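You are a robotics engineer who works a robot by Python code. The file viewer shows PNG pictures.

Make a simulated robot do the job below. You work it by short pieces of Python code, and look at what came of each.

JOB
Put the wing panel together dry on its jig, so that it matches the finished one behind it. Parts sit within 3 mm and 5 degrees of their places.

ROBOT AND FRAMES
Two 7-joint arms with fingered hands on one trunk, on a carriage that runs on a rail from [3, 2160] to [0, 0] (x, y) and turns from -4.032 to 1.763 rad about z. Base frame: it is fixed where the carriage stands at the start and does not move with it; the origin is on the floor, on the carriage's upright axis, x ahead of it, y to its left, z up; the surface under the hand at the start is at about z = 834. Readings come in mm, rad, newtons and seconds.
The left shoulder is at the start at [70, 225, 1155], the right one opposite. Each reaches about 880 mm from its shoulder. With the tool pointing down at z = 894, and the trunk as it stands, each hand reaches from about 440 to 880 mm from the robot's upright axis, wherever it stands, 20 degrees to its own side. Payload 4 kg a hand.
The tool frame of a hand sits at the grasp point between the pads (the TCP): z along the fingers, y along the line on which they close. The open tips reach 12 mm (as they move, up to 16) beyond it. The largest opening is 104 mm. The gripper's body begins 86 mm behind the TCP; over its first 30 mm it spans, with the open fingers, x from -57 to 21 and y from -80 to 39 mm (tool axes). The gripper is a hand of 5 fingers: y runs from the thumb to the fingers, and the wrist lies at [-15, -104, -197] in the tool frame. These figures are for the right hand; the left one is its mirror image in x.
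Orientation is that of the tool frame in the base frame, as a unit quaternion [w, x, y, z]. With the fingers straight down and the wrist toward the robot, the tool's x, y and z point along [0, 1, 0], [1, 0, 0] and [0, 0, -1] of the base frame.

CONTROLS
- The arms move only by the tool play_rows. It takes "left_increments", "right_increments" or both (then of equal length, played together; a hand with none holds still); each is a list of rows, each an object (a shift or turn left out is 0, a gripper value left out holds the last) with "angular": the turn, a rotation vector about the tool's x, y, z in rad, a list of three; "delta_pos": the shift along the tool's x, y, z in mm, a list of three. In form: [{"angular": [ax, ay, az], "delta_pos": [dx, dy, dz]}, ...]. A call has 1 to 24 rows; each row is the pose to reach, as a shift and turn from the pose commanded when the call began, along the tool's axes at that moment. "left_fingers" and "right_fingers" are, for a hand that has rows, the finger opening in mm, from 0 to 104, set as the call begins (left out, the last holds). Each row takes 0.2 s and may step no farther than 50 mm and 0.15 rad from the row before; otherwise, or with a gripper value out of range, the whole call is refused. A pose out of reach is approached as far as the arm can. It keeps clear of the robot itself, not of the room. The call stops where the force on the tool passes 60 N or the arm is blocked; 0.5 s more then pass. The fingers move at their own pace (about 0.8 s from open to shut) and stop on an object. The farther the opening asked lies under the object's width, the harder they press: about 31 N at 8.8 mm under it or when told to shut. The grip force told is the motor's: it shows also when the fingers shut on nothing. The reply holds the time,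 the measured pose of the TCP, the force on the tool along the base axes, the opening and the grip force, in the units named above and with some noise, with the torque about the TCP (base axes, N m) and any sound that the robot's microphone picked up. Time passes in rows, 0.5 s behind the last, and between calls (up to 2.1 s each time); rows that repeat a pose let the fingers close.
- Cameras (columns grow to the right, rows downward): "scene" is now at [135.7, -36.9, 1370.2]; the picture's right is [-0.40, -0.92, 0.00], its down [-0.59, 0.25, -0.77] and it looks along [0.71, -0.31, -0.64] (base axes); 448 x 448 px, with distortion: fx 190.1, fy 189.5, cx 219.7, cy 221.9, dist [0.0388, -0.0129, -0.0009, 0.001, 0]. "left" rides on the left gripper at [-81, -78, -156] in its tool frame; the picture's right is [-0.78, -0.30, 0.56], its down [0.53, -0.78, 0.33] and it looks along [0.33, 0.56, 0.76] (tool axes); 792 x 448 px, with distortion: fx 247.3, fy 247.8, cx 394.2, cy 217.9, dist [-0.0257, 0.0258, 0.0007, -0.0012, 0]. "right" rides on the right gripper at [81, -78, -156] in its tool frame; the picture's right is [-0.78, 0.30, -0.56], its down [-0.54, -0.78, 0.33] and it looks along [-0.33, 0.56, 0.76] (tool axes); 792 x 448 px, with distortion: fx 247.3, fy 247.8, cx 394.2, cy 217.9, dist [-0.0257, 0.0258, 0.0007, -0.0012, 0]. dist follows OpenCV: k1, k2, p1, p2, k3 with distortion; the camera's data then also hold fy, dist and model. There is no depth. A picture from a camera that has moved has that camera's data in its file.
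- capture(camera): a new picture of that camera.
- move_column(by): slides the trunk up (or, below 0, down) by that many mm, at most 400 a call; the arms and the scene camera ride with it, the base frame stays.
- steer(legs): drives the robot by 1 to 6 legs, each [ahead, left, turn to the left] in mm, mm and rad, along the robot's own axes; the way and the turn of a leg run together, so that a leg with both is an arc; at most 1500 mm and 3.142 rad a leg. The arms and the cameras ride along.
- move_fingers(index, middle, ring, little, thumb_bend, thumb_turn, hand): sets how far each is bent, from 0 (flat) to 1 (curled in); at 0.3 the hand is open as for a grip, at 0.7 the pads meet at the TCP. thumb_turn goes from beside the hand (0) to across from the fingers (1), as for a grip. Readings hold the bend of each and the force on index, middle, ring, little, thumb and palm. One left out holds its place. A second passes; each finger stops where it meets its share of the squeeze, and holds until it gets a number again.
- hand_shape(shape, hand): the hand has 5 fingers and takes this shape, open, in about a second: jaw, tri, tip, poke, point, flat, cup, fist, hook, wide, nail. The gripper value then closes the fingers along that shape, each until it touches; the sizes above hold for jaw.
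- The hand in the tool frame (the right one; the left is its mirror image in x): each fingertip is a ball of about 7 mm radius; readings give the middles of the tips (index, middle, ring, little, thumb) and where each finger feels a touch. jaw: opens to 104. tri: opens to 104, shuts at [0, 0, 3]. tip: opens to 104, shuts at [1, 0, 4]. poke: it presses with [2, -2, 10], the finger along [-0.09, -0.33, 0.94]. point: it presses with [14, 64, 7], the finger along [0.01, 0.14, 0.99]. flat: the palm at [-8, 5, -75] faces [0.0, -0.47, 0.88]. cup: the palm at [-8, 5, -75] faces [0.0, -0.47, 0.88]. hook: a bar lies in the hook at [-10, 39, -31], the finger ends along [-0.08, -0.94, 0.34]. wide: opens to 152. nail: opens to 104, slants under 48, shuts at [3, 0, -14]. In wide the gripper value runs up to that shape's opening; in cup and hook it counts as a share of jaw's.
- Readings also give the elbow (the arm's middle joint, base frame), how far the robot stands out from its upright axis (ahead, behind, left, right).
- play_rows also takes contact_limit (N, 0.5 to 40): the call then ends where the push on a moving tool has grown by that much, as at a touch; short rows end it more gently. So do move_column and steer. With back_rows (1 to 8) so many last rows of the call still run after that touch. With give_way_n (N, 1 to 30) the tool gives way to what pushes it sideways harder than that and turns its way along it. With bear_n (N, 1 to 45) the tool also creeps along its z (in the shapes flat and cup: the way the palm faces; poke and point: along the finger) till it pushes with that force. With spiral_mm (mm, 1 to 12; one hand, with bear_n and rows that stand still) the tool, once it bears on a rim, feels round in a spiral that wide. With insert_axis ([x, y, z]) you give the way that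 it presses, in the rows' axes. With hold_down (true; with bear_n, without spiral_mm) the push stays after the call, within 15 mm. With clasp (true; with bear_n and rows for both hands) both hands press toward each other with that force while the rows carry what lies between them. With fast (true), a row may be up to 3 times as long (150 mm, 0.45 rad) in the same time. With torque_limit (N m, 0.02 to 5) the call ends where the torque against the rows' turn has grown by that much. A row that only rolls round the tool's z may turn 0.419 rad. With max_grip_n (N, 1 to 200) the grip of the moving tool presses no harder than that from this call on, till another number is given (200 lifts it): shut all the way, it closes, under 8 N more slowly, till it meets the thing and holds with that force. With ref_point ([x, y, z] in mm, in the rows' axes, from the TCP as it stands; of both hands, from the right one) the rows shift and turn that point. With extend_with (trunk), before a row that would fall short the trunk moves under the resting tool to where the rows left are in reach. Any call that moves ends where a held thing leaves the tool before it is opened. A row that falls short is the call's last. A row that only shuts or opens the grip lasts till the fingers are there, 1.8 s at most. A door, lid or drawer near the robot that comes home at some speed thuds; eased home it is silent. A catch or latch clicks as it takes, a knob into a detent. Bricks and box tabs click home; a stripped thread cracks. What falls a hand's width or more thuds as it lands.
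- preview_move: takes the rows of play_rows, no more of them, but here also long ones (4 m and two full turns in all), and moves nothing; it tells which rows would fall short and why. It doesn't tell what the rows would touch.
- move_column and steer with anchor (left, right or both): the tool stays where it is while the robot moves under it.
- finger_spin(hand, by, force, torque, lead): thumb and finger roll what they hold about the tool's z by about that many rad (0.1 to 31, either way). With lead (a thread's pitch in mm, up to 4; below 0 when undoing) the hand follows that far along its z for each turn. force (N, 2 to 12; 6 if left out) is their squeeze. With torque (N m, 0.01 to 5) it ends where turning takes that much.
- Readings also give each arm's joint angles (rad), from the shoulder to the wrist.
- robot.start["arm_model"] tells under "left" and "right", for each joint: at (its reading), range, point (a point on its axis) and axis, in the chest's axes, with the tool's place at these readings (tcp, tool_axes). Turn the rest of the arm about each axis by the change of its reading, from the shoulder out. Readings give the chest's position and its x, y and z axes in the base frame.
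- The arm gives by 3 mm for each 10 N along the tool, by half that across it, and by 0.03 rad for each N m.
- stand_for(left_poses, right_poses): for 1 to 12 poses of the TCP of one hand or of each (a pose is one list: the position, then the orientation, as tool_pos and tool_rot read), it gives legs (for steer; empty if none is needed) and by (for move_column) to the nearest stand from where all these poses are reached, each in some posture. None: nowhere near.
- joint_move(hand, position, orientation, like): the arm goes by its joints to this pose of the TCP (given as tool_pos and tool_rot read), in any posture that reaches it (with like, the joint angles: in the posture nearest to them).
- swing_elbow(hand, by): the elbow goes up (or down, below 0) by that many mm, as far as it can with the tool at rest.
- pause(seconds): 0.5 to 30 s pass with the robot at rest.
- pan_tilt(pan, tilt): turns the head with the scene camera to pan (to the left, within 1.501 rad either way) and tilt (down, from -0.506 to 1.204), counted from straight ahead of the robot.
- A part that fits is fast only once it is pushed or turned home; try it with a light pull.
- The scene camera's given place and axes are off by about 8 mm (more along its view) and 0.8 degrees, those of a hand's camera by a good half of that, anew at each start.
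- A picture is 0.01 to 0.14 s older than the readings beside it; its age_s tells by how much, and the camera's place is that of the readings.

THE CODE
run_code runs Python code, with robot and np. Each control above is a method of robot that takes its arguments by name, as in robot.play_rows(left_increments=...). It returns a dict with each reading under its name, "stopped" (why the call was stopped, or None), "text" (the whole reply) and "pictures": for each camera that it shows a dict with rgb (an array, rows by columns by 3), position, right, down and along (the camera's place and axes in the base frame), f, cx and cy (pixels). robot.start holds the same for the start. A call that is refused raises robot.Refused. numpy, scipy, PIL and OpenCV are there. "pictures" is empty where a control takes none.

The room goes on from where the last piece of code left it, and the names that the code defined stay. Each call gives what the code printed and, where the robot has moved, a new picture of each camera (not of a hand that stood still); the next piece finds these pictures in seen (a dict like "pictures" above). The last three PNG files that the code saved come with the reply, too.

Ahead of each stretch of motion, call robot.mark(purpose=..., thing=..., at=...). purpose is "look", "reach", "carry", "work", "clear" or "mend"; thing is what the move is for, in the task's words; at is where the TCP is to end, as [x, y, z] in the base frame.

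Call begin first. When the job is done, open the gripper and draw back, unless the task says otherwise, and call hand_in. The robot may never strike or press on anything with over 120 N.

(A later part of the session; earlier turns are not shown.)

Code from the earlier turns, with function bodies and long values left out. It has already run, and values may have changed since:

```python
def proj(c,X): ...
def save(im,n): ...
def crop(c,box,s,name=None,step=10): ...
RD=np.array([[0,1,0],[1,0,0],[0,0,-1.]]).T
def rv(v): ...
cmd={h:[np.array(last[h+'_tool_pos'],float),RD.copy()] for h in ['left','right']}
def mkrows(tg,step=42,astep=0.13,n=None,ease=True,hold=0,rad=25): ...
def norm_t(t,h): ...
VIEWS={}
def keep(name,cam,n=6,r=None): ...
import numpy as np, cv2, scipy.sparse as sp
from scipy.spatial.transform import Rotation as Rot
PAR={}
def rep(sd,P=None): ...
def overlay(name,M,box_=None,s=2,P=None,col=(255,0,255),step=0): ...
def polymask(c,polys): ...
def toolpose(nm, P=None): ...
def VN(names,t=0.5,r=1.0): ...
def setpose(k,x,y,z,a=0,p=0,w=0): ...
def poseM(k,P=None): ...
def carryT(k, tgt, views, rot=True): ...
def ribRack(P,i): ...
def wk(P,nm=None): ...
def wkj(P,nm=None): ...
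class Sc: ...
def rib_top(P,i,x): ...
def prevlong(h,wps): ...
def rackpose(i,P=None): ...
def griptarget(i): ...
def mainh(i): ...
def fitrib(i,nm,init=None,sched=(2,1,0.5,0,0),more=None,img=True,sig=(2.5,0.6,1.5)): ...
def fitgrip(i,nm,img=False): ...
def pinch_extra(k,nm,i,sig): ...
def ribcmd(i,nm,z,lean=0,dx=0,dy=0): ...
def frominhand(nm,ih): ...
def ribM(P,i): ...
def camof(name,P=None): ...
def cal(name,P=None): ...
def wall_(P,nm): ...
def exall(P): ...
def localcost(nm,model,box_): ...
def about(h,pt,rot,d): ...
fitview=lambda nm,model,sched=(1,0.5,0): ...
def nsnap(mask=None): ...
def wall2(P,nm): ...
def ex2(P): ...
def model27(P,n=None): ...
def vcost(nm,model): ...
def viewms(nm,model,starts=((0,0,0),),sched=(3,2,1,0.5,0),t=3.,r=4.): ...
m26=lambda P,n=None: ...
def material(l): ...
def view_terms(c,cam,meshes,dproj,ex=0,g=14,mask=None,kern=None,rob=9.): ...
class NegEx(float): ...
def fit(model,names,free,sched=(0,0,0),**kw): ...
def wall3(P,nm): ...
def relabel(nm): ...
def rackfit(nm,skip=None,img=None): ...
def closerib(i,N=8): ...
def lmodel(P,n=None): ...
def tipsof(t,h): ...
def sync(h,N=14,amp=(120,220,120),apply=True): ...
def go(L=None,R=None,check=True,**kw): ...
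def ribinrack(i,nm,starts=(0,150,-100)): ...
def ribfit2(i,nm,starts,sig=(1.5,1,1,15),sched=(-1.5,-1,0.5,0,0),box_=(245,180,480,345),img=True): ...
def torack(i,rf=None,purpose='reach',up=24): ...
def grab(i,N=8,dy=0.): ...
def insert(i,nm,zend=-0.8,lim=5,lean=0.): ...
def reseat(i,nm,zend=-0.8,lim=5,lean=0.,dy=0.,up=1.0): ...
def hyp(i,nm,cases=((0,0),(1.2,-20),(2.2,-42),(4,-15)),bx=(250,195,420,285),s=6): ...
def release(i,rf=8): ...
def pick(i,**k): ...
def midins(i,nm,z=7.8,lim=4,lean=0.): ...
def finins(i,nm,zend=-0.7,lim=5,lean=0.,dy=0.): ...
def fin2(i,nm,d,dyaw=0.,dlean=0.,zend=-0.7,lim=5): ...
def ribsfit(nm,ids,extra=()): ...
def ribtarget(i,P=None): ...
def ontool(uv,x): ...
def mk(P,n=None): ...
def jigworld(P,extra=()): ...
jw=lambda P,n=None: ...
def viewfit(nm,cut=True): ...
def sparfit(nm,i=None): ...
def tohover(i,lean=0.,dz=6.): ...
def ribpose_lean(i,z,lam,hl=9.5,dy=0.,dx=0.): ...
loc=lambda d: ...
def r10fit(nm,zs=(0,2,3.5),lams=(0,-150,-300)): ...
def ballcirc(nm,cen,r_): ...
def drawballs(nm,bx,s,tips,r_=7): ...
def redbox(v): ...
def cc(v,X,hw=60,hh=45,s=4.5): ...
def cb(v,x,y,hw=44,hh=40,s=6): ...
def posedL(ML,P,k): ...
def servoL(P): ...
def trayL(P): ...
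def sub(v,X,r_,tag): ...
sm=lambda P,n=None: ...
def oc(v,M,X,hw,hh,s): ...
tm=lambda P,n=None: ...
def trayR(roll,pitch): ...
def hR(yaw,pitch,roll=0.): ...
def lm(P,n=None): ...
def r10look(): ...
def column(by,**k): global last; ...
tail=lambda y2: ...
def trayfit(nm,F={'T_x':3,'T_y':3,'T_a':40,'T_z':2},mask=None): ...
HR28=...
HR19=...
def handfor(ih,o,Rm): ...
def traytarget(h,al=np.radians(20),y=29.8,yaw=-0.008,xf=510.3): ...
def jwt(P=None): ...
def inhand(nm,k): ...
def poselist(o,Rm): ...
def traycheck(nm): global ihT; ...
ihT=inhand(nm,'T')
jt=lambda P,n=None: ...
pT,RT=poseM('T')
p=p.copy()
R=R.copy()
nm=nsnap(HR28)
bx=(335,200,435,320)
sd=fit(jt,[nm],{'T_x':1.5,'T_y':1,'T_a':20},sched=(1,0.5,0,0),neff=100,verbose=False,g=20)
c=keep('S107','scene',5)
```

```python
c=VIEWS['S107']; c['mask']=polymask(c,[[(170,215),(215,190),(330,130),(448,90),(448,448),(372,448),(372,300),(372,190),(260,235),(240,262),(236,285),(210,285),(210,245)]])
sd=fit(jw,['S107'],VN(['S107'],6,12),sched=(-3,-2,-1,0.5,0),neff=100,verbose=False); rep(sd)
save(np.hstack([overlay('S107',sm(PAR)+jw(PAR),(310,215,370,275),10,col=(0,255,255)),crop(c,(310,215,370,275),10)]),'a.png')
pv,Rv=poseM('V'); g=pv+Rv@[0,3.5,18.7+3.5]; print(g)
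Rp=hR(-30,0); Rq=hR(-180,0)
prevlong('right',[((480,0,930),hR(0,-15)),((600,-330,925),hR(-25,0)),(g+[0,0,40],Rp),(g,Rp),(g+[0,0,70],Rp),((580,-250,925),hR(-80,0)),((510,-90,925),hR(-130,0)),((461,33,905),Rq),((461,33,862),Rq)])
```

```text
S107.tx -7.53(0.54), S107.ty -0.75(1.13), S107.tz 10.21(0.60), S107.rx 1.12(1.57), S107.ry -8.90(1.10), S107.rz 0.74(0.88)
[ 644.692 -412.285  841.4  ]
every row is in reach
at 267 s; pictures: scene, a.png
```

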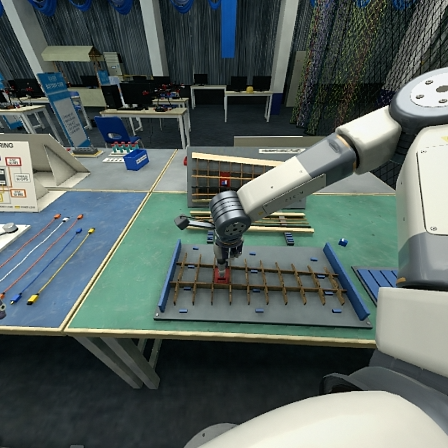

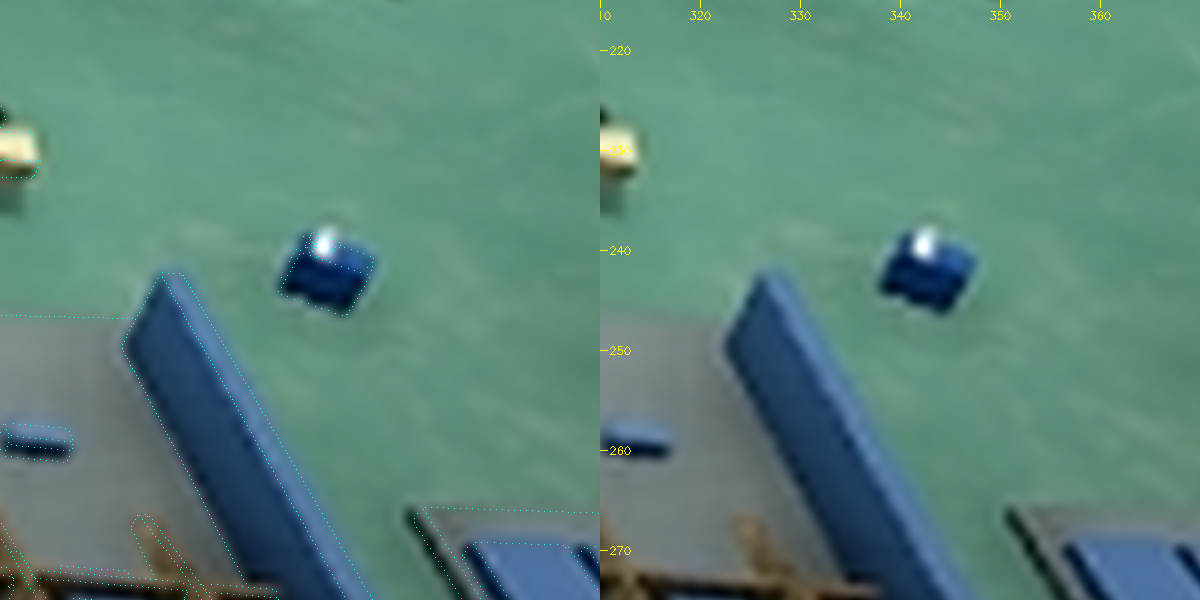

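```python
gv=g.copy()
robot.mark(purpose='reach',thing='servo',at=[float(x) for x in gv])
r=go(R=[((478,5,925),hR(-1,-15)),((610,-340,925),hR(-26,-2)),(gv+[0,0,62],Rp)],step=45,rad=40)
last=robot.hand_shape(shape='tip',hand='right'); print(last['text'][:900]); sync('right')
r=go(R=[(gv+[0,0,32],Rp)],rf=26,n=5)
print(last['right_fingertips'],last['right_joints'] if 'right_joints' in last else [k for k in last])
nm=nsnap(HR28)
save(overlay(nm,sm(PAR),(300,160,500,360),5,col=(0,255,255)),'a.png')
```

```text
t 270.6 stopped: None
  right [ 646.6 -413.6  904.5] err [ 1.9 -1.3  1.1] F [-0.5, -0.4, -0.3] T [0.01, 0.02, -0.03] gap 26.5 grip 0.1
sync right 14 dp [-0.39 -0.13  0.15] drot [-0.  -0.8 -0.9] rms [0.51 0.57 0.47]
clock: 271.5
left_tool_pos: [280.1, 462.3, 959.0]
left_tool_rot: [-0.001, 0.535, 0.845, 0.001]
left_ft_force: [0.4, 0.2, 0.3]
left_torque: [0.01, -0.01, -0.01]
left_finger_gap: 9.4
left_grip_force: 0.0
left_shape: tri
left_bend: [0.66, 0.66, 0.95, 0.96, 0.66, 1.0]
left_finger forces: [0.0, 0.0, 0.0, 0.0, 0.1, 0.0]
left_fingertips: [[-9.7, 12.2, 3.5], [7.6, 11.4, 3.9], [25.6, -6.9, -55.1], [35.5, -9.5, -60.9], [-0.6, -12.9, 2.7]]
left_joint angles: [1.899, 1.417, -1.749, 2.347, -1.963, 1.265, -2.143]
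left_elbow: [-108.6, 561.2, 1131.1]
right_tool_pos: [646.6, -413.2, 904.8]
right_tool_rot: [0.001, 0.866, 0.5, 0.002]
right_ft_force: [0.9, -0.2, 0.9]
right_torque: [0.01, -0.03, -0.01]
right_finger_gap: 97.0
right_grip_force: 0.0
right_shape: tip
right_bend: [0.31, 0.91, 0.95, 0.96, 0.33, 0.98]
right_finger forces: [0.0, 0.0, 0.0, 0.0, 0.0, 0.1]
right_fingertips: [[1.4, 56.2, 3.1], [-9.0, -2
sync right 14 dp [ 0.22 -0.4   0.62] drot [-0.7 -2.4 -2. ] rms [0.88 1.09 0.98]
t 273.2 stopped: None
  right [ 645.8 -413.1  873.2] err [ 1.1 -0.8 -0.2] F [-0.2, 0.5, 0.3] T [0.0, 0.0, -0.02] gap 26.3 grip 0.0
sync right 14 dp [-0.27  0.12 -0.82] drot [-0.2  3.4  1.6] rms [0.5  0.47 0.54]
[[0.0, 19.5, 3.7], [-9.0, -4.2, -46.7], [-25.1, -6.6, -56.2], [-37.8, -9.4, -61.1], [0.6, -20.9, 2.7]] ['stopped', 'text', 'clock', 'left_tool_pos', 'left_tool_rot', 'left_ft_force', 'left_torque', 'left_finger_gap', 'left_grip_force', 'left_shape', 'left_bend', 'left_finger forces', 'left_fingertips', 'left_joint angles', 'left_elbow', 'right_tool_pos', 'right_tool_rot', 'right_ft_force', 'right_torque', 'right_finger_gap', 'right_grip_force', 'right_shape', 'right_bend', 'right_finger forces', 'right_fingertips', 'right_joint angles', 'right_elbow', "right joints allow a turn about the tool's z of", 'trunk travel left (down, up)', 'robot x, y, heading', 'stands out', 'chest position', 'chest axes', 'head pan, tilt', 'pictures']
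R108 cam-tcp [ 645.5 -412.5  872.3] -cmd [ 1.1 -0.3 -0.3] rot [-0.2 -5.6 -1.9] -read [-0.3  0.6 -0.9]
at 273 s; pictures: scene, right, a.png
```

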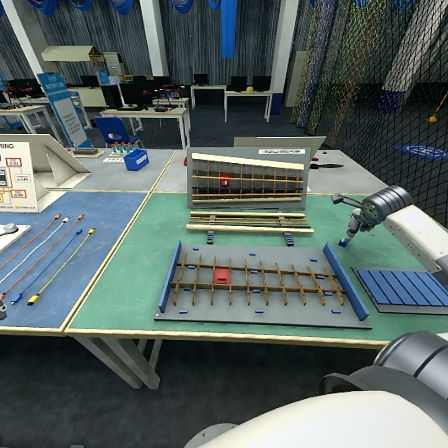

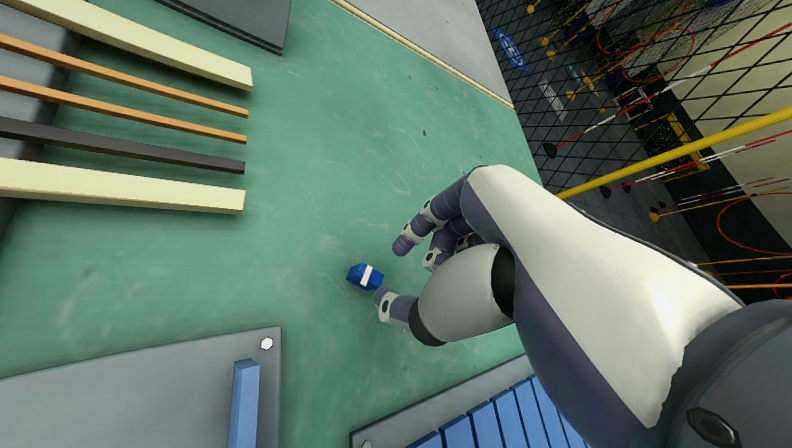

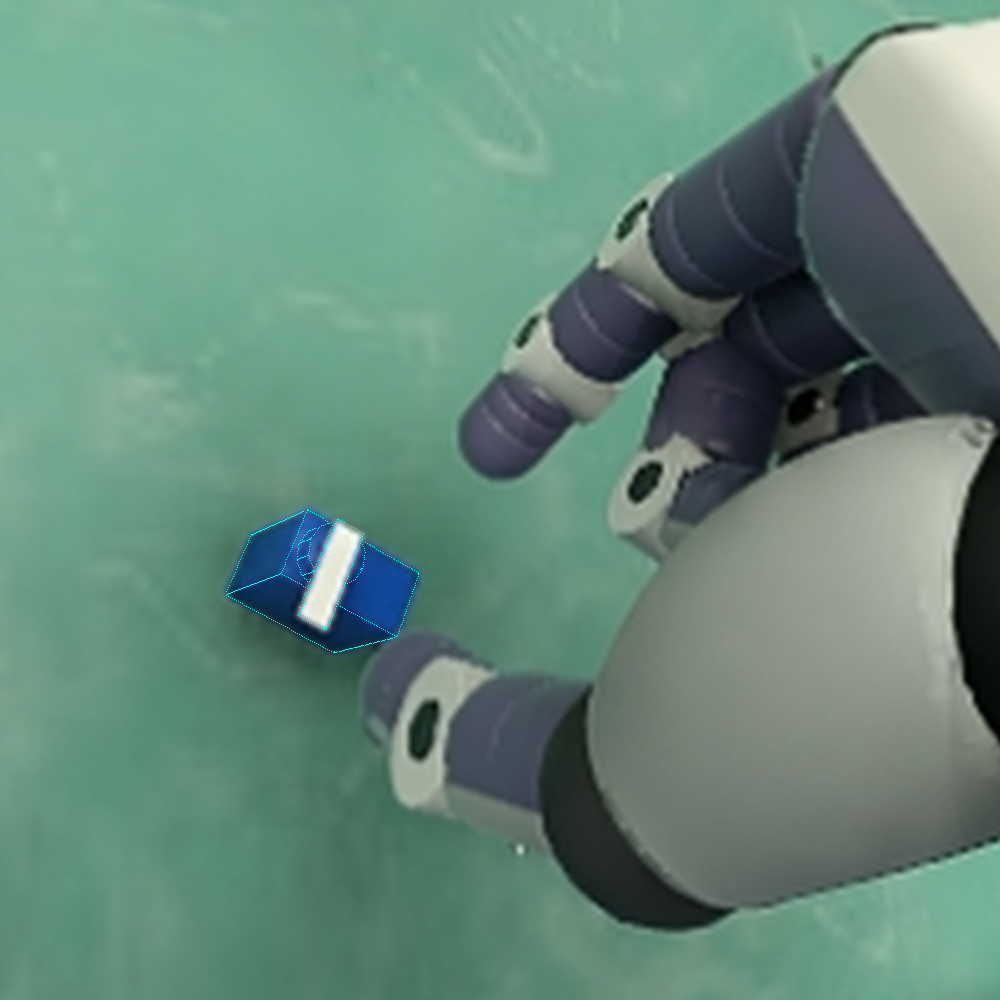

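```python
viewfit(nm,cut=False)
def servofit(nm,F={'V_x':2,'V_y':2,'V_a':40},model=None):
    sd=fit(model or sm,[nm],F,sched=(-1.5,1,0.5,0,0),neff=30,verbose=False,g=20); rep(sd)
    pv,Rv=poseM('V'); tp,tR=toolpose(nm); ft=last['right_fingertips']
    print('balls in servo frame',[(Rv.T@(tp+tR@np.array(ft[j])-pv)).round(1) for j in (0,4)],'cost',round(vcost(nm,model or sm),1)); return pv,Rv
pv,Rv=servofit(nm)
tp,tR=toolpose(nm); mid=np.array([0.4,-0.7,3.3])
Rg=Rv@rv([0,0,np.pi])@RD; D=Rg@tR.T; print((Rot.from_matrix(D).as_rotvec()*1e3).round())
pg=pv+Rv@[0,3.2,18.3]-Rg@mid
tgt=(cmd['right'][0]+(pg-tp),D@cmd['right'][1]); print(tgt[0].round(1))
r=go(R=[tgt],step=10,contact_limit=3)
nm=nsnap(HR28); viewfit(nm,cut=False); pv,Rv=servofit(nm)
save(overlay(nm,sm(PAR),(340,210,440,330),8,col=(0,255,255)),'a.png')
```

```text
R108 corr [ 0.4  0.7  0.8 -0.  -0.6 -0.5] cost 10.5 tcp [ 645.9 -411.8  873.1] off [1.5 0.4 0.5]
V_x 646.81(0.07), V_y -408.82(0.05), V_a 2621.67(5.54)
balls in servo frame [array([-20.2,   3.1,  50.3]), array([20.2,  2.3, 51.1])] cost 6.3
[0. 3. 5.]
[ 644.1 -412.7  840.3]
t 275.1 stopped: None
  right [ 644.1 -411.6  839.4] err [-0.   1.1 -0.9] F [0.6, 0.1, -0.3] T [0.01, 0.02, 0.0] gap 25.7 grip 0.1
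sync right 14 dp [0.2  0.05 0.2 ] drot [ 0.7 -1.4 -0.1] rms [0.44 0.45 0.53]
R109 cam-tcp [ 644.8 -413.7  839.8] -cmd [ 0.5 -1.1 -0.7] rot [-1.6 -0.4 -7.4] -read [ 0.7 -2.1  0.4]
R109 corr [ 0.5  2.   0.  -0.9 -0.3 -0.2] cost 10.7 tcp [ 645.4 -411.9  839.9] off [ 1.   0.7 -0.6]
V_x 646.89(0.09), V_y -408.77(0.06), V_a 2617.97(6.85)
balls in servo frame [array([-20.3,   2.4,  16.5]), array([20.7,  2.9, 18.1])] cost 7.1
at 275 s; pictures: scene, right, a.png
```

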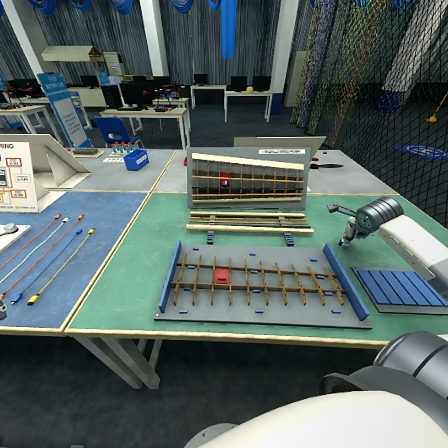

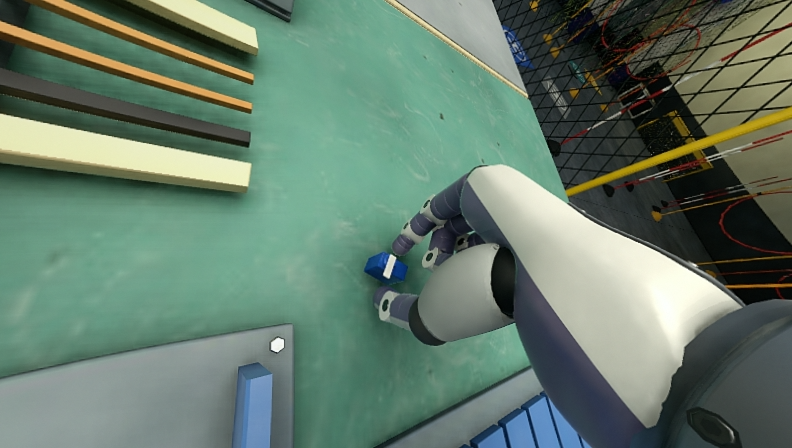

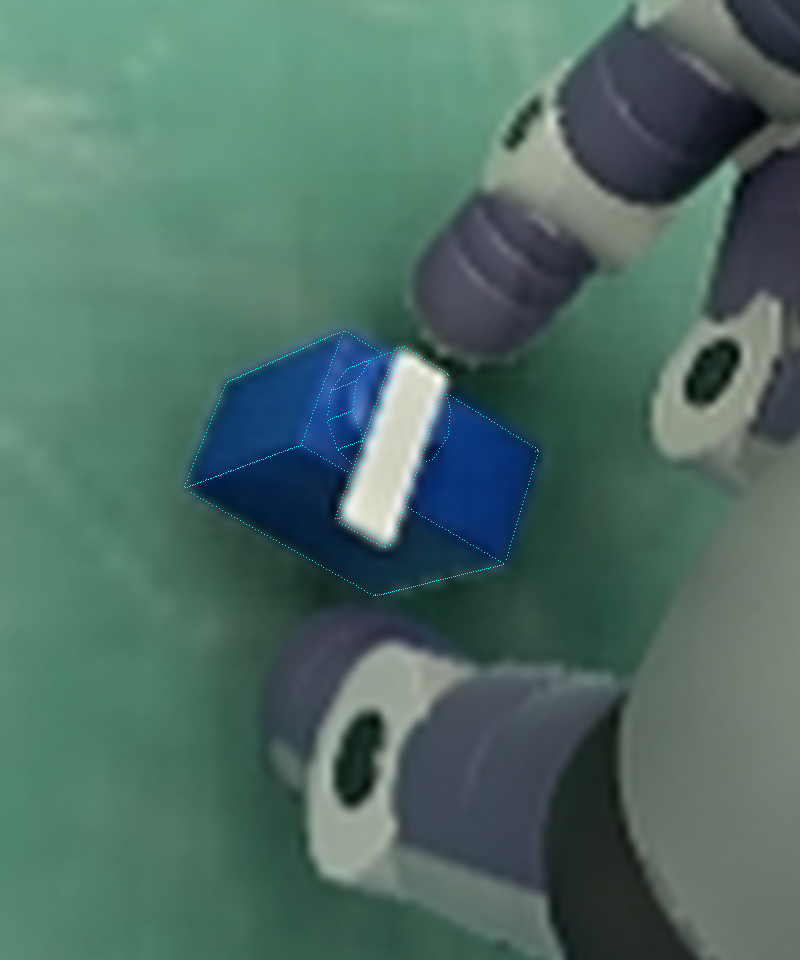

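```python
p,R=cmd['right']; p=p+Rv@[0,0.9,1.0]; R=rv(Rv@[0,0.03,0])@R
print((Rv.T@R@[0,20,0]).round(2))
r=go(R=[(p,R)],rf=17,n=2)
r=go(R=[(p,R)],rf=0,n=1,max_grip_n=6)
print(last['right_fingertips'])
robot.mark(purpose='carry',thing='servo',at=[461.5,33,862])
r=go(R=[(p+[0,0,22],R)],step=10)
nm=nsnap(HR19); viewfit(nm,cut=False)
tp,tR=toolpose(nm); print(last['right_fingertips'])
setpose('V',646.9,-408.8,841.2,2620,0,0)
pv,Rv=servofit(nm,{'V_x':2,'V_y':2,'V_z':2,'V_a':60,'V_p':60,'V_w':60})
save(np.hstack([overlay(nm,sm(PAR),(350,220,430,320),8,col=(0,255,255)),crop(VIEWS[nm],(350,220,430,320),8)]),'a.png')
```

```text
[-19.99  -0.12   0.51]
t 275.9 stopped: None
  right [ 642.  -412.8  841.8] err [-1.9  0.6  0.3] F [0.4, -0.7, 0.3] T [-0.03, -0.01, 0.01] gap 18.1 grip 0.1
sync right 14 dp [ 0.29 -0.08 -0.06] drot [ 0.4 -1.1 -0.2] rms [0.32 0.34 0.52]
t 276.7 stopped: None
  right [ 642.  -412.7  842.1] err [-1.9  0.7  0.6] F [1.1, 0.3, 0.7] T [0.0, 0.0, 0.02] gap 13.0 grip 6.1
   right_touch : [[0.5, 6.7, 3.1], None, None, None, [0.8, -4.9, 2.2]]
sync right 14 dp [-0.26  0.07 -0.38] drot [-0.2  0.7 -0.1] rms [0.35 0.45 0.42]
[[1.0, 12.9, 3.4], [-8.8, -4.2, -47.0], [-25.1, -7.1, -54.8], [-36.4, -8.3, -62.0], [0.3, -12.3, 2.6]]
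t 277.8 stopped: None
  right [ 642.7 -413.5  862.5] err [-1.2 -0.1 -1. ] F [-0.6, 0.1, 0.0] T [-0.05, 0.01, 0.0] gap 12.0 grip 6.2
   right_touch : [[0.7, 7.0, 3.2], None, None, None, [0.7, -5.6, 2.6]]
sync right 14 dp [-0.09  0.38  0.41] drot [ 1.5 -0.8  0.3] rms [0.63 0.48 0.45]
R110 cam-tcp [ 643.7 -413.2  862.8] -cmd [-0.1 -0.2 -1.1] rot [0.8 4.  0.6] -read [1.  0.3 0.3]
R110 corr [ 0.7  0.5  0.2 -0.4 -0.1 -0.9] cost 10.3 tcp [ 644.3 -412.8  863. ] off [ 0.5  0.2 -0.8]
[[0.9, 12.8, 3.4], [-8.2, -3.9, -57.2], [-24.8, -5.5, -63.8], [-36.0, -6.5, -70.5], [-0.8, -10.5, 2.5]]
V_x 646.30(0.22), V_y -408.38(0.48), V_z 842.73(0.71), V_a 2654.05(9.41), V_p 29.83(5.88), V_w -17.71(8.96)
balls in servo frame [array([-12.9,   4.8,  17.3]), array([10.4,  5.9, 17.2])] cost 10.7
at 278 s; pictures: scene, right, a.png
```

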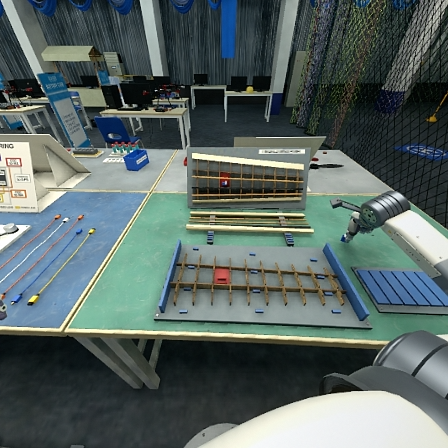

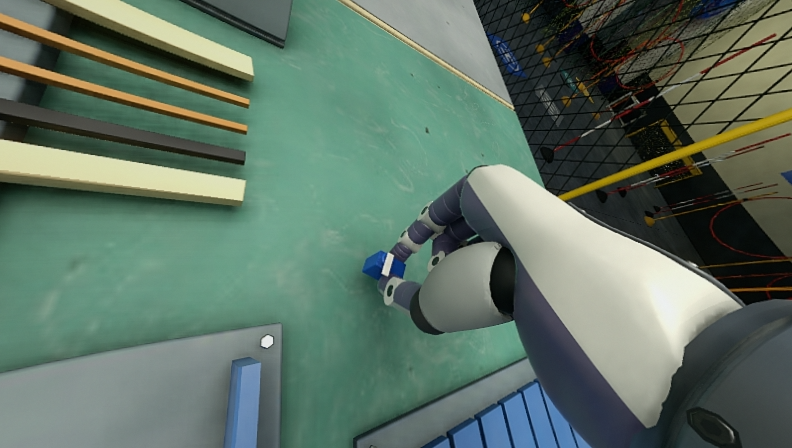

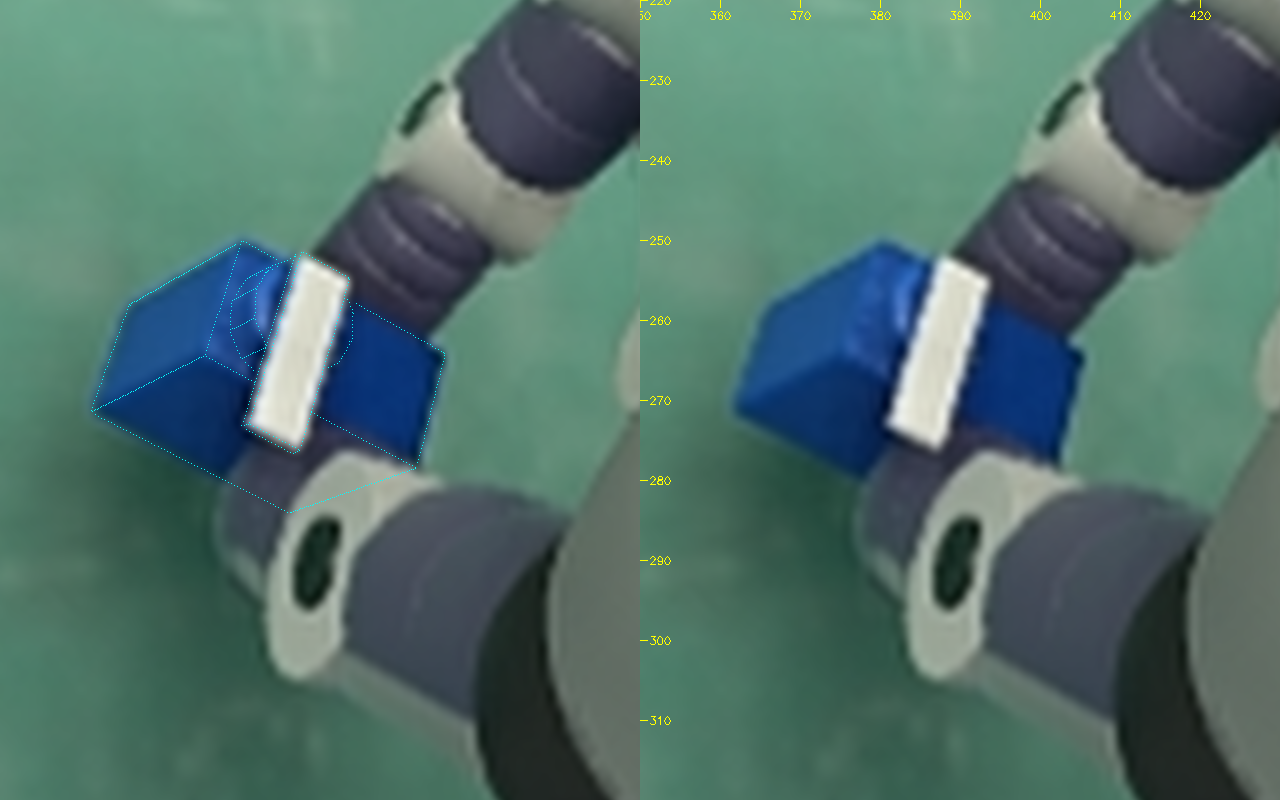

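```python
print(HR19)
HRV=[(379,281),(381,275.5),(388,278),(391,273),(402,278),(406,277),(409,264),(400,259),(394,255),(390,250),(397,240),(402,226),(414,214),(436,192),(466,170),(480,163),(505,165),(560,198),(640,240),(730,297),(792,300),(792,448),(580,448),(540,390),(512,328),(470,333),(432,338),(412,326),(408,312),(384,307),(375,290)]
VIEWS[nm]['mask']=polymask(VIEWS[nm],[HRV])
for zs in (0.01,2):
    setpose('V',646.9,-408.8,840.4,2620,0,0)
    pv,Rv=servofit(nm,{'V_x':2,'V_y':2,'V_z':zs,'V_a':60,'V_p':60,'V_w':60})
im=overlay(nm,sm(PAR),(350,220,430,320),8,col=(0,255,255)); m=cv2.resize(VIEWS[nm]['mask'][220:320,350:430].astype(np.uint8),None,fx=8,fy=8,interpolation=0)>0
im2=im.copy(); im2[~m]//=3
save(np.hstack([im,im2]),'a.png')
```

```text
[(368, 298), (372, 282), (388, 279), (420, 279), (422, 264), (403, 265), (381, 254), (384, 226), (410, 195), (440, 178), (470, 160), (520, 160), (792, 290), (792, 448), (560, 448), (500, 340), (420, 342), (385, 318)]
V_x 646.77(0.15), V_y -409.87(0.19), V_z 840.40(0.01), V_a 2656.25(6.96), V_p 23.84(5.78), V_w -21.76(6.61)
balls in servo frame [array([-11.7,   3.7,  19.7]), array([11.7,  4.7, 19.6])] cost 9.4
V_x 646.45(0.21), V_y -408.70(0.49), V_z 842.35(0.70), V_a 2663.29(7.03), V_p 31.67(5.93), V_w -19.54(7.13)
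balls in servo frame [array([-12.5,   4.8,  17.7]), array([10.8,  5.6, 17.6])] cost 10.0
at 278 s; pictures: a.png
```

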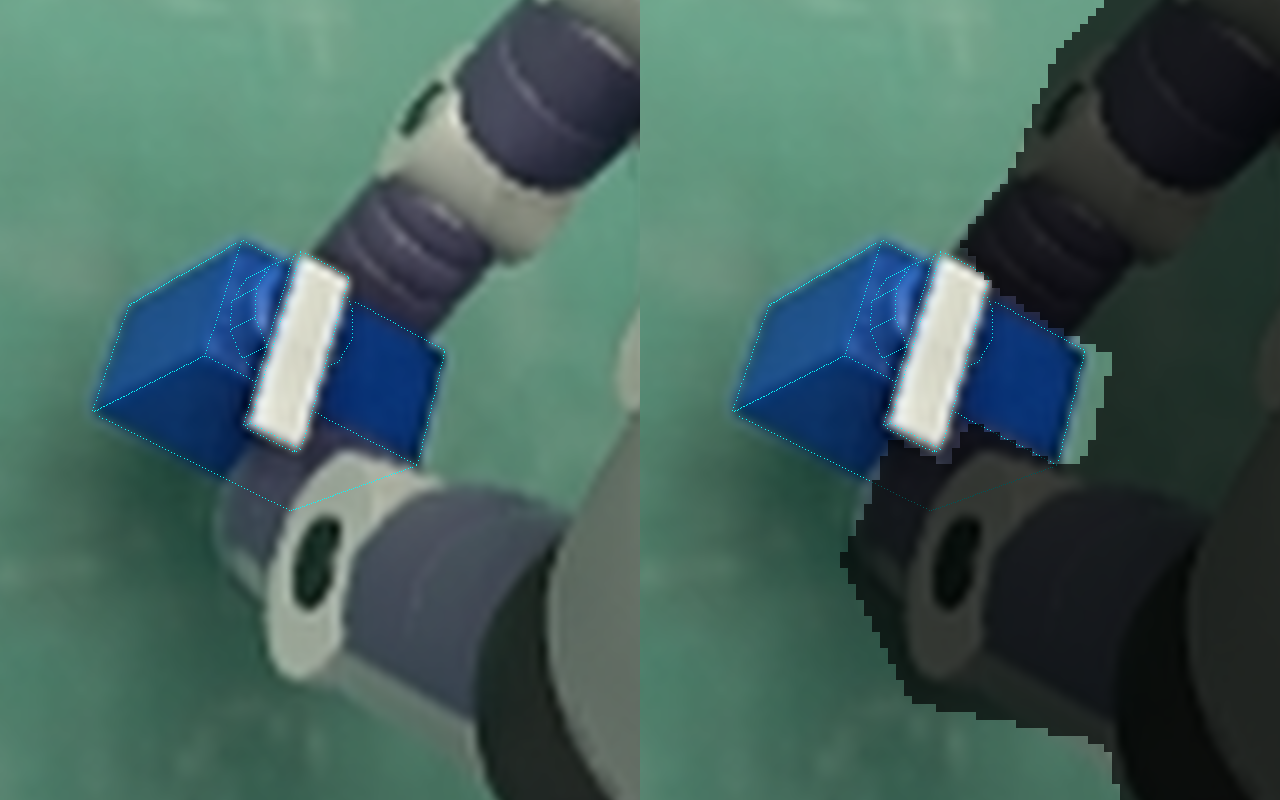

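```python
setpose('V',646.7,-409.6,840.9,2657,25,-21); ihV=inhand(nm,'V')
pT,RT=poseM('T'); pc=pT+RT@[PAR['tpx'],PAR['tpy'],0]; print(pc)
ph,Rh=handfor(ihV,pc+[0,0,18.5],rv([0,0,0.003])); print(ph.round(1),(Rot.from_matrix(Rh@hR(-180,0).T).as_rotvec()*1e3).round())
p0=cmd['right'][0].copy()
r=go(R=[(p0+[-3,5,45],hR(-36,0)),((580,-260,915),hR(-80,0)),((505,-85,912),hR(-135,0)),(ph+[0,0,28],Rh),(ph,Rh)],step=32,rad=22)
nm=nsnap(HRV)
def servocheck(nm,zs=0.5):
    c=VIEWS[nm]; full=c['mask'].copy()
    setpose('V',*frominhand(nm,ihV)); pv,Rv=poseM('V')
    pts=np.array([pv+Rv@[x,y,z] for x in (-8,12) for y in (-14,14) for z in (-1,27)])
    uv=np.array([proj(cal(nm),p) for p in pts]).reshape(-1,2); m=full.copy(); cv2.fillConvexPoly(m,cv2.convexHull(uv.astype(np.int32)),0); c['mask']=m
    viewfit(nm,cut=False); c['mask']=full
    setpose('V',*frominhand(nm,ihV)); print([round(float(PAR['V_'+a]),1) for a in 'xyzapw'])
    servofit(nm,{'V_x':1,'V_y':1,'V_z':zs,'V_a':60,'V_p':60,'V_w':60},model=jts)
    bx=(335,215,435,325)
    save(np.hstack([overlay(nm,jts(PAR),bx,7,col=(0,255,255)),crop(VIEWS[nm],bx,7)]),'a.png')
jts=lambda P,n=None: jigworld(P)+posedL(trayL(P),P,'T')+sm(P)
servocheck(nm); print(last['right_joint angles'])
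```

```text
[461.555  29.546 832.7  ]
[462.6  34.1 873.2] [-23.  42. -30.]
Traceback (most recent call last):
  File "code189", line 5, in <module>
    r=go(R=[(p0+[-3,5,45],hR(-36,0)),((580,-260,915),hR(-80,0)),((505,-85,912),hR(-135,0)),(ph+[0,0,28],Rh),(ph,Rh)],step=32,rad=22)
  File "code92", line 8, in go
    t=robot.preview_move(**{h+'_increments':rows[h] for h in rows})['text']
      ~~~~~~~~~~~~~~~~~~^^^^^^^^^^^^^^^^^^^^^^^^^^^^^^^^^^^^^^^^^^^
Refused: the rows must be a list of 1 to 24 entries
at 278 s; pictures: none, as the robot has not moved
```

```python
wp=[(p0+[-3,5,45],hR(-40,0)),((580,-260,915),hR(-85,0)),((505,-85,912),hR(-140,0)),(ph+[0,0,28],Rh)]
rows,poses=mkrows({'right':norm_t(wp,'right')},step=40,astep=0.14,rad=22); print(len(rows['right']))
```

```text
22
at 278 s; pictures: none, as the robot has not moved
```

```python
r=go(R=wp,step=40,astep=0.14,rad=22)
r=go(R=[(ph,Rh)],step=12,contact_limit=3)
nm=nsnap(HRV)
def servocheck(nm,zs=0.5):
    c=VIEWS[nm]; full=c['mask'].copy()
    setpose('V',*frominhand(nm,ihV)); pv,Rv=poseM('V')
    pts=np.array([pv+Rv@[x,y,z] for x in (-8,12) for y in (-14,14) for z in (-1,27)])
    uv=np.array([proj(cal(nm),p) for p in pts]).reshape(-1,2); m=full.copy(); cv2.fillConvexPoly(m,cv2.convexHull(uv.astype(np.int32)),0); c['mask']=m
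    viewfit(nm,cut=False); c['mask']=full
    setpose('V',*frominhand(nm,ihV)); print([round(float(PAR['V_'+a]),1) for a in 'xyzapw'])
    servofit(nm,{'V_x':1,'V_y':1,'V_z':zs,'V_a':60,'V_p':60,'V_w':60},model=jts)
    bx=(335,215,435,325)
    save(np.hstack([overlay(nm,jts(PAR),bx,7,col=(0,255,255)),crop(VIEWS[nm],bx,7)]),'a.png')
jts=lambda P,n=None: jigworld(P)+posedL(trayL(P),P,'T')+sm(P)
servocheck(nm); print(last['right_joint angles'])
```

```text
t 282.7 stopped: None
  right [462.4  34.3 900. ] err [-0.2  0.2 -1.2] F [-0.2, 0.1, -0.1] T [0.02, 0.01, 0.02] gap 12.0 grip 6.0
   right_touch : [[0.4, 6.5, 3.3], None, None, None, [0.6, -5.3, 2.5]]
sync right 14 dp [ 0.37 -0.79 -0.39] drot [-2.7 -0.6 -0. ] rms [0.51 0.43 0.44]
t 284.2 stopped: None
  right [460.8  34.5 873.5] err [-1.8  0.4  0.3] F [-0.7, -0.6, 0.1] T [0.0, -0.01, 0.0] gap 12.0 grip 5.5
   right_touch : [[1.0, 6.5, 3.2], None, None, None, [1.4, -4.1, 3.2]]
sync right 14 dp [-0.05  0.2  -0.12] drot [2.  0.8 0.1] rms [0.45 0.6  0.45]
R111 cam-tcp [462.1  34.2 873.2] -cmd [-0.5 -0.1  0.1] rot [-0.3 -0.  -4.3] -read [ 1.3 -0.3 -0.3]
R111 corr [ 0.9  0.  -0.4  1.5  0.5  1.6] cost 7.4 tcp [462.7  34.3 873. ] off [ 0.2  0.1 -0.1]
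[461.6, 29.9, 850.9, 0.5, 3.3, 1.2]
V_x 461.33(0.38), V_y 28.82(0.28), V_z 850.99(0.44), V_a -57.97(8.38), V_p -8.51(8.25), V_w 4.61(11.69)
balls in servo frame [array([-11.9,   4.1,  19.1]), array([11.9,  5. , 19.1])] cost 7.3
[-1.147, 2.564, 0.815, 1.66, -0.536, 1.342, 1.072]
at 284 s; pictures: scene, right, a.png
```

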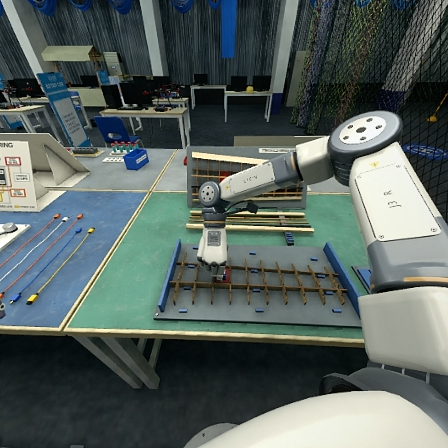

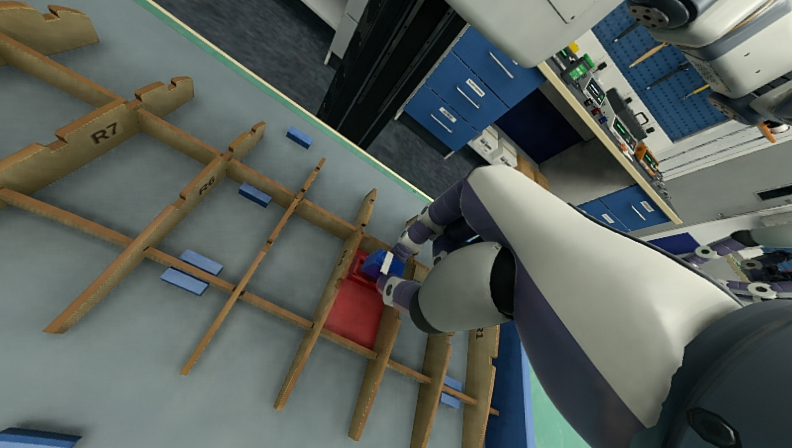

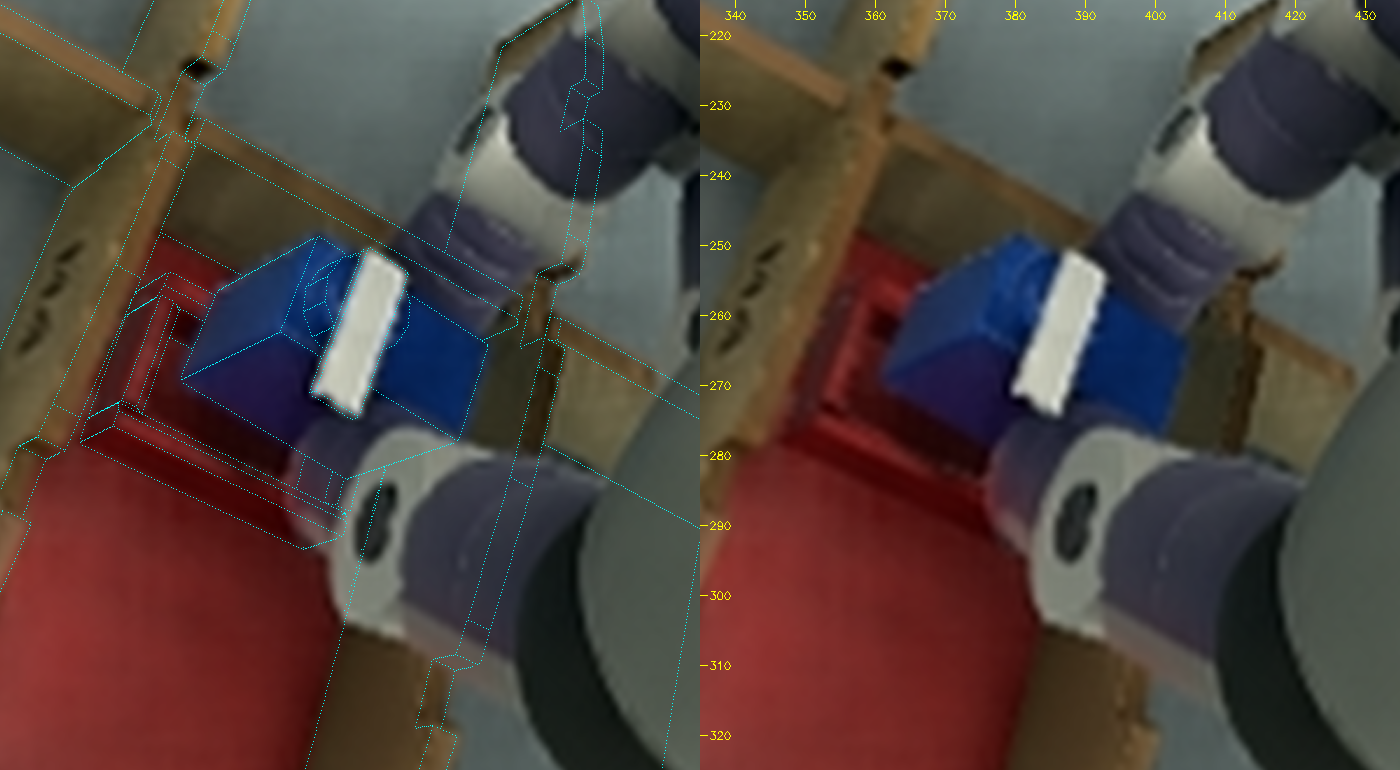

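```python
sd=fit(jts,[nm],{'T_x':.5,'T_y':.5,'T_a':10},sched=(0.5,0,0),neff=100,verbose=False,g=20); rep(sd)
pT,RT=poseM('T'); pc=pT+RT@[PAR['tpx'],PAR['tpy'],0]; print(pc)
ihV=inhand(nm,'V')
t1=carryT('V',(pc[0]+0.2,pc[1],846.5,2,0,0),[nm])['right']; t2=carryT('V',(pc[0]+0.2,pc[1],840.0,2,0,0),[nm])['right']; print(t1[0].round(1),t2[0].round(1))
r=go(R=[t1,t2],step=2.5,contact_limit=2,rad=1)
nm=nsnap(HRV); servocheck(nm); print(last['right_joint angles'])
```

```text
T_x 443.64(0.23), T_y 29.22(0.26), T_a 12.19(7.75)
[461.463  29.349 832.7  ]
[462.5  34.7 868.7] [462.5  34.7 862.2]
right hand would fall short: row 3, 4, 5, 6 (row 3: joint 1, 2 at its end (1 is at the shoulder); short by 4.0 mm and 0.017 rad; another posture of the arm reaches the last pose; with extend_with the robot looks for a place from which the rows are in reach)
right fingertips at the last pose, as now bent (base frame): [[450.0, 34.0, 860.0], [466.0, 44.0, 920.0], [468.0, 61.0, 928.0], [470.0, 73.0, 932.0], [473.0, 34.0, 859.0]]
Traceback (most recent call last):
  File "code192", line 5, in <module>
    r=go(R=[t1,t2],step=2.5,contact_limit=2,rad=1)
  File "code92", line 9, in go
    if 'every row is in reach' not in t: print(t); raise RuntimeError('not in reach')
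                                                   ^^^^^^^^^^^^^^^^^^^^^^^^^^^^^^^^^^
RuntimeError: not in reach
at 284 s; pictures: scene
```

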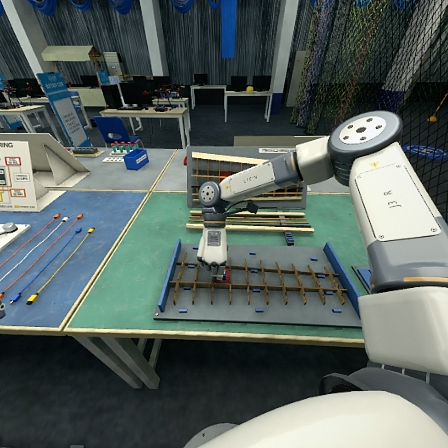

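```python
t1=carryT('V',(pc[0]+0.2,pc[1],850.0,2,0,0),[nm])['right']
prevlong('right',[t1])
print(last['trunk travel left (down, up)'],last['chest position'])
```

```text
every row is in reach
[-604.0, 336.0] [0.2, 0.5, 1107.1]
at 284 s; pictures: scene
```

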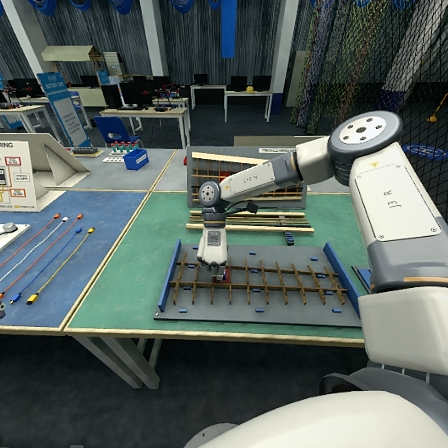

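```python
r=go(R=[t1],n=3,contact_limit=3)
nm=nsnap(HRV); servocheck(nm); print(last['right_joint angles'],last['chest position'])
```

```text
t 285.4 stopped: None
  right [461.6  34.1 873.4] err [-0.9 -0.6  1.2] F [0.0, 0.0, -0.3] T [0.02, -0.01, -0.01] gap 12.0 grip 5.9
   right_touch : [[0.4, 7.3, 2.0], None, None, None, [1.3, -5.4, 2.8]]
sync right 14 dp [-0.04 -0.07 -0.07] drot [-0.7 -0.1  0.1] rms [0.42 0.6  0.44]
R112 cam-tcp [460.5  32.7 873.1] -cmd [-1.9 -1.9  1. ] rot [ 2.3 -1.2 -4.1] -read [-1.1 -1.4 -0.3]
R112 corr [ 2.  -0.5 -0.7  1.  -0.2  0. ] cost 7.5 tcp [462.5  32.4 872.4] off [ 0.1 -2.2  0.3]
[461.6, 27.0, 850.4, 0.6, 1.3, -2.0]
V_x 461.55(0.38), V_y 26.88(0.28), V_z 850.46(0.44), V_a 7.19(8.31), V_p 0.90(8.65), V_w -3.86(10.84)
balls in servo frame [array([-11.8,   4.3,  19.1]), array([12. ,  5.1, 19. ])] cost 7.5
[-1.143, 2.569, 0.817, 1.665, -0.555, 1.358, 1.033] [0.2, 0.7, 1107.1]
at 285 s; pictures: scene, right, a.png
```

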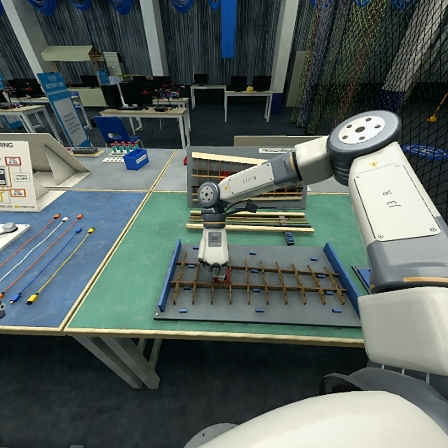

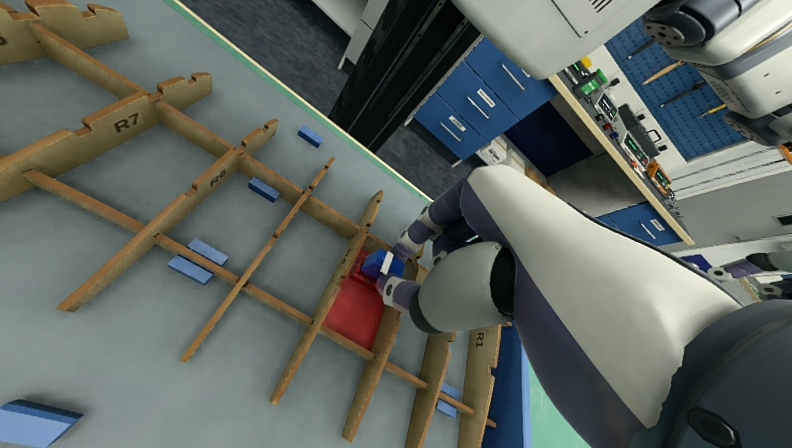

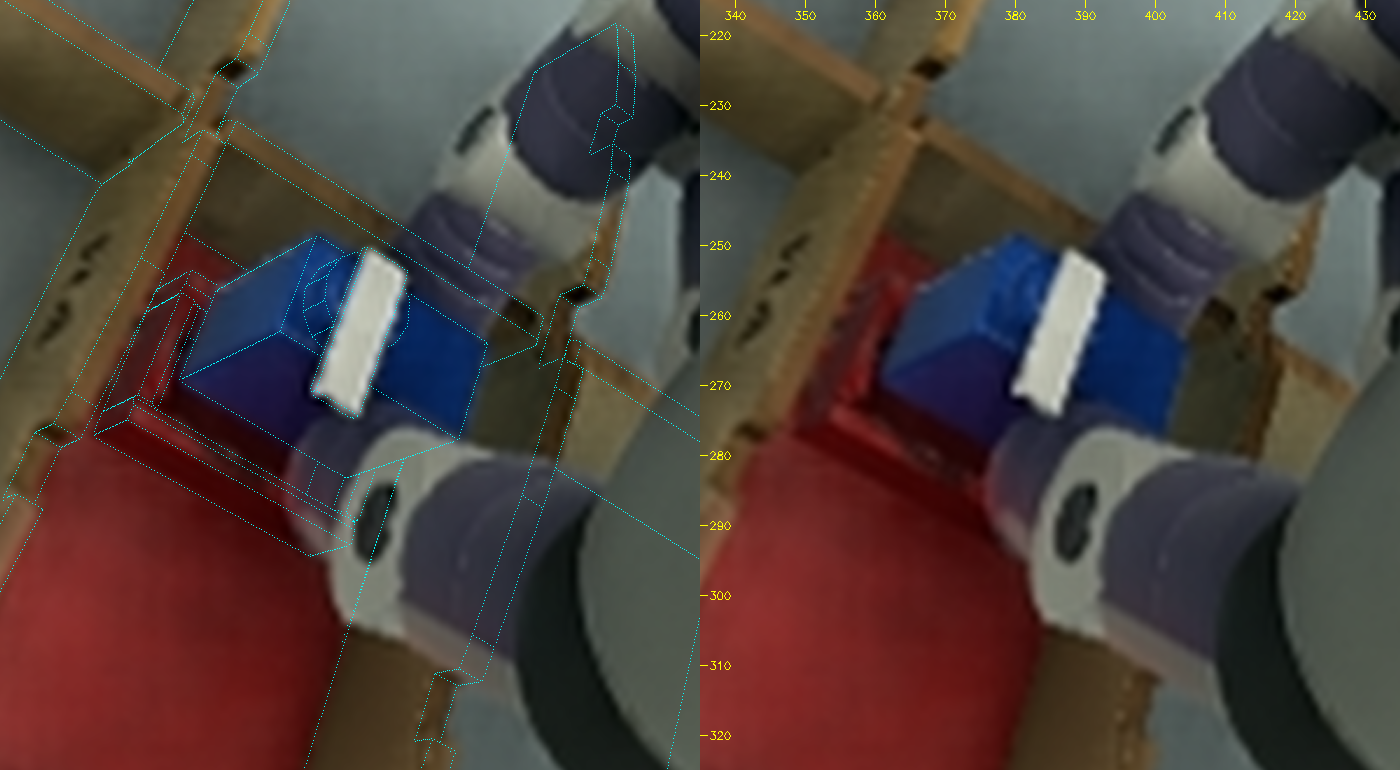

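```python
r=column(-40,anchor='right')
nm=nsnap(HRV); servocheck(nm); print(last['right_joint angles'],last['chest position'])
```

```text
None [0.1, 0.6, 1107.1] [-604.0, 336.0]
sync left 14 dp [-0.11 -0.21 40.29] drot [-1.5  1.5  0.5] rms [0.46 0.56 0.33]
sync right 14 dp [ 0.49 -1.3   1.08] drot [ 5.3 -5.6 -2.2] rms [0.39 0.6  0.4 ]
t 285.8 stopped: None
  left [280.1 462.3 959. ] err [ 0.4 -0.3 -0.4] F [-0.3, 0.4, 1.1] T [0.0, 0.0, -0.01] gap 9.4 grip 0.1
  right [461.4  34.  873.4] err [-1.5  0.7  0.2] F [-0.4, 0.1, 0.3] T [-0.05, 0.03, 0.02] gap 12.1 grip 6.2
   right_touch : [[1.7, 6.3, 2.8], None, None, None, [0.6, -4.7, 3.2]]
   right hand out of reach, approached as far as the arm can : row 1
R113 cam-tcp [460.3  32.6 873. ] -cmd [-2.6 -0.7 -0.2] rot [-3.3  4.6 -2.1] -read [-1.1 -1.4 -0.4]
R113 corr [ 2.  -0.3 -0.7  1.  -0.1  0.6] cost 7.3 tcp [462.3  32.4 872.3] off [-0.7 -0.9 -0.9]
[461.3, 27.0, 850.3, 0.9, 1.0, -1.7]
V_x 461.20(0.38), V_y 26.89(0.28), V_z 850.41(0.44), V_a 6.11(8.55), V_p -2.02(8.69), V_w 1.25(11.72)
balls in servo frame [array([-11.8,   4.3,  19. ]), array([11.2,  4.8, 19.6])] cost 7.2
[-1.143, 2.569, 0.817, 1.665, -0.555, 1.356, 1.033] [0.1, 0.6, 1107.1]
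at 286 s; pictures: scene, a.png
```

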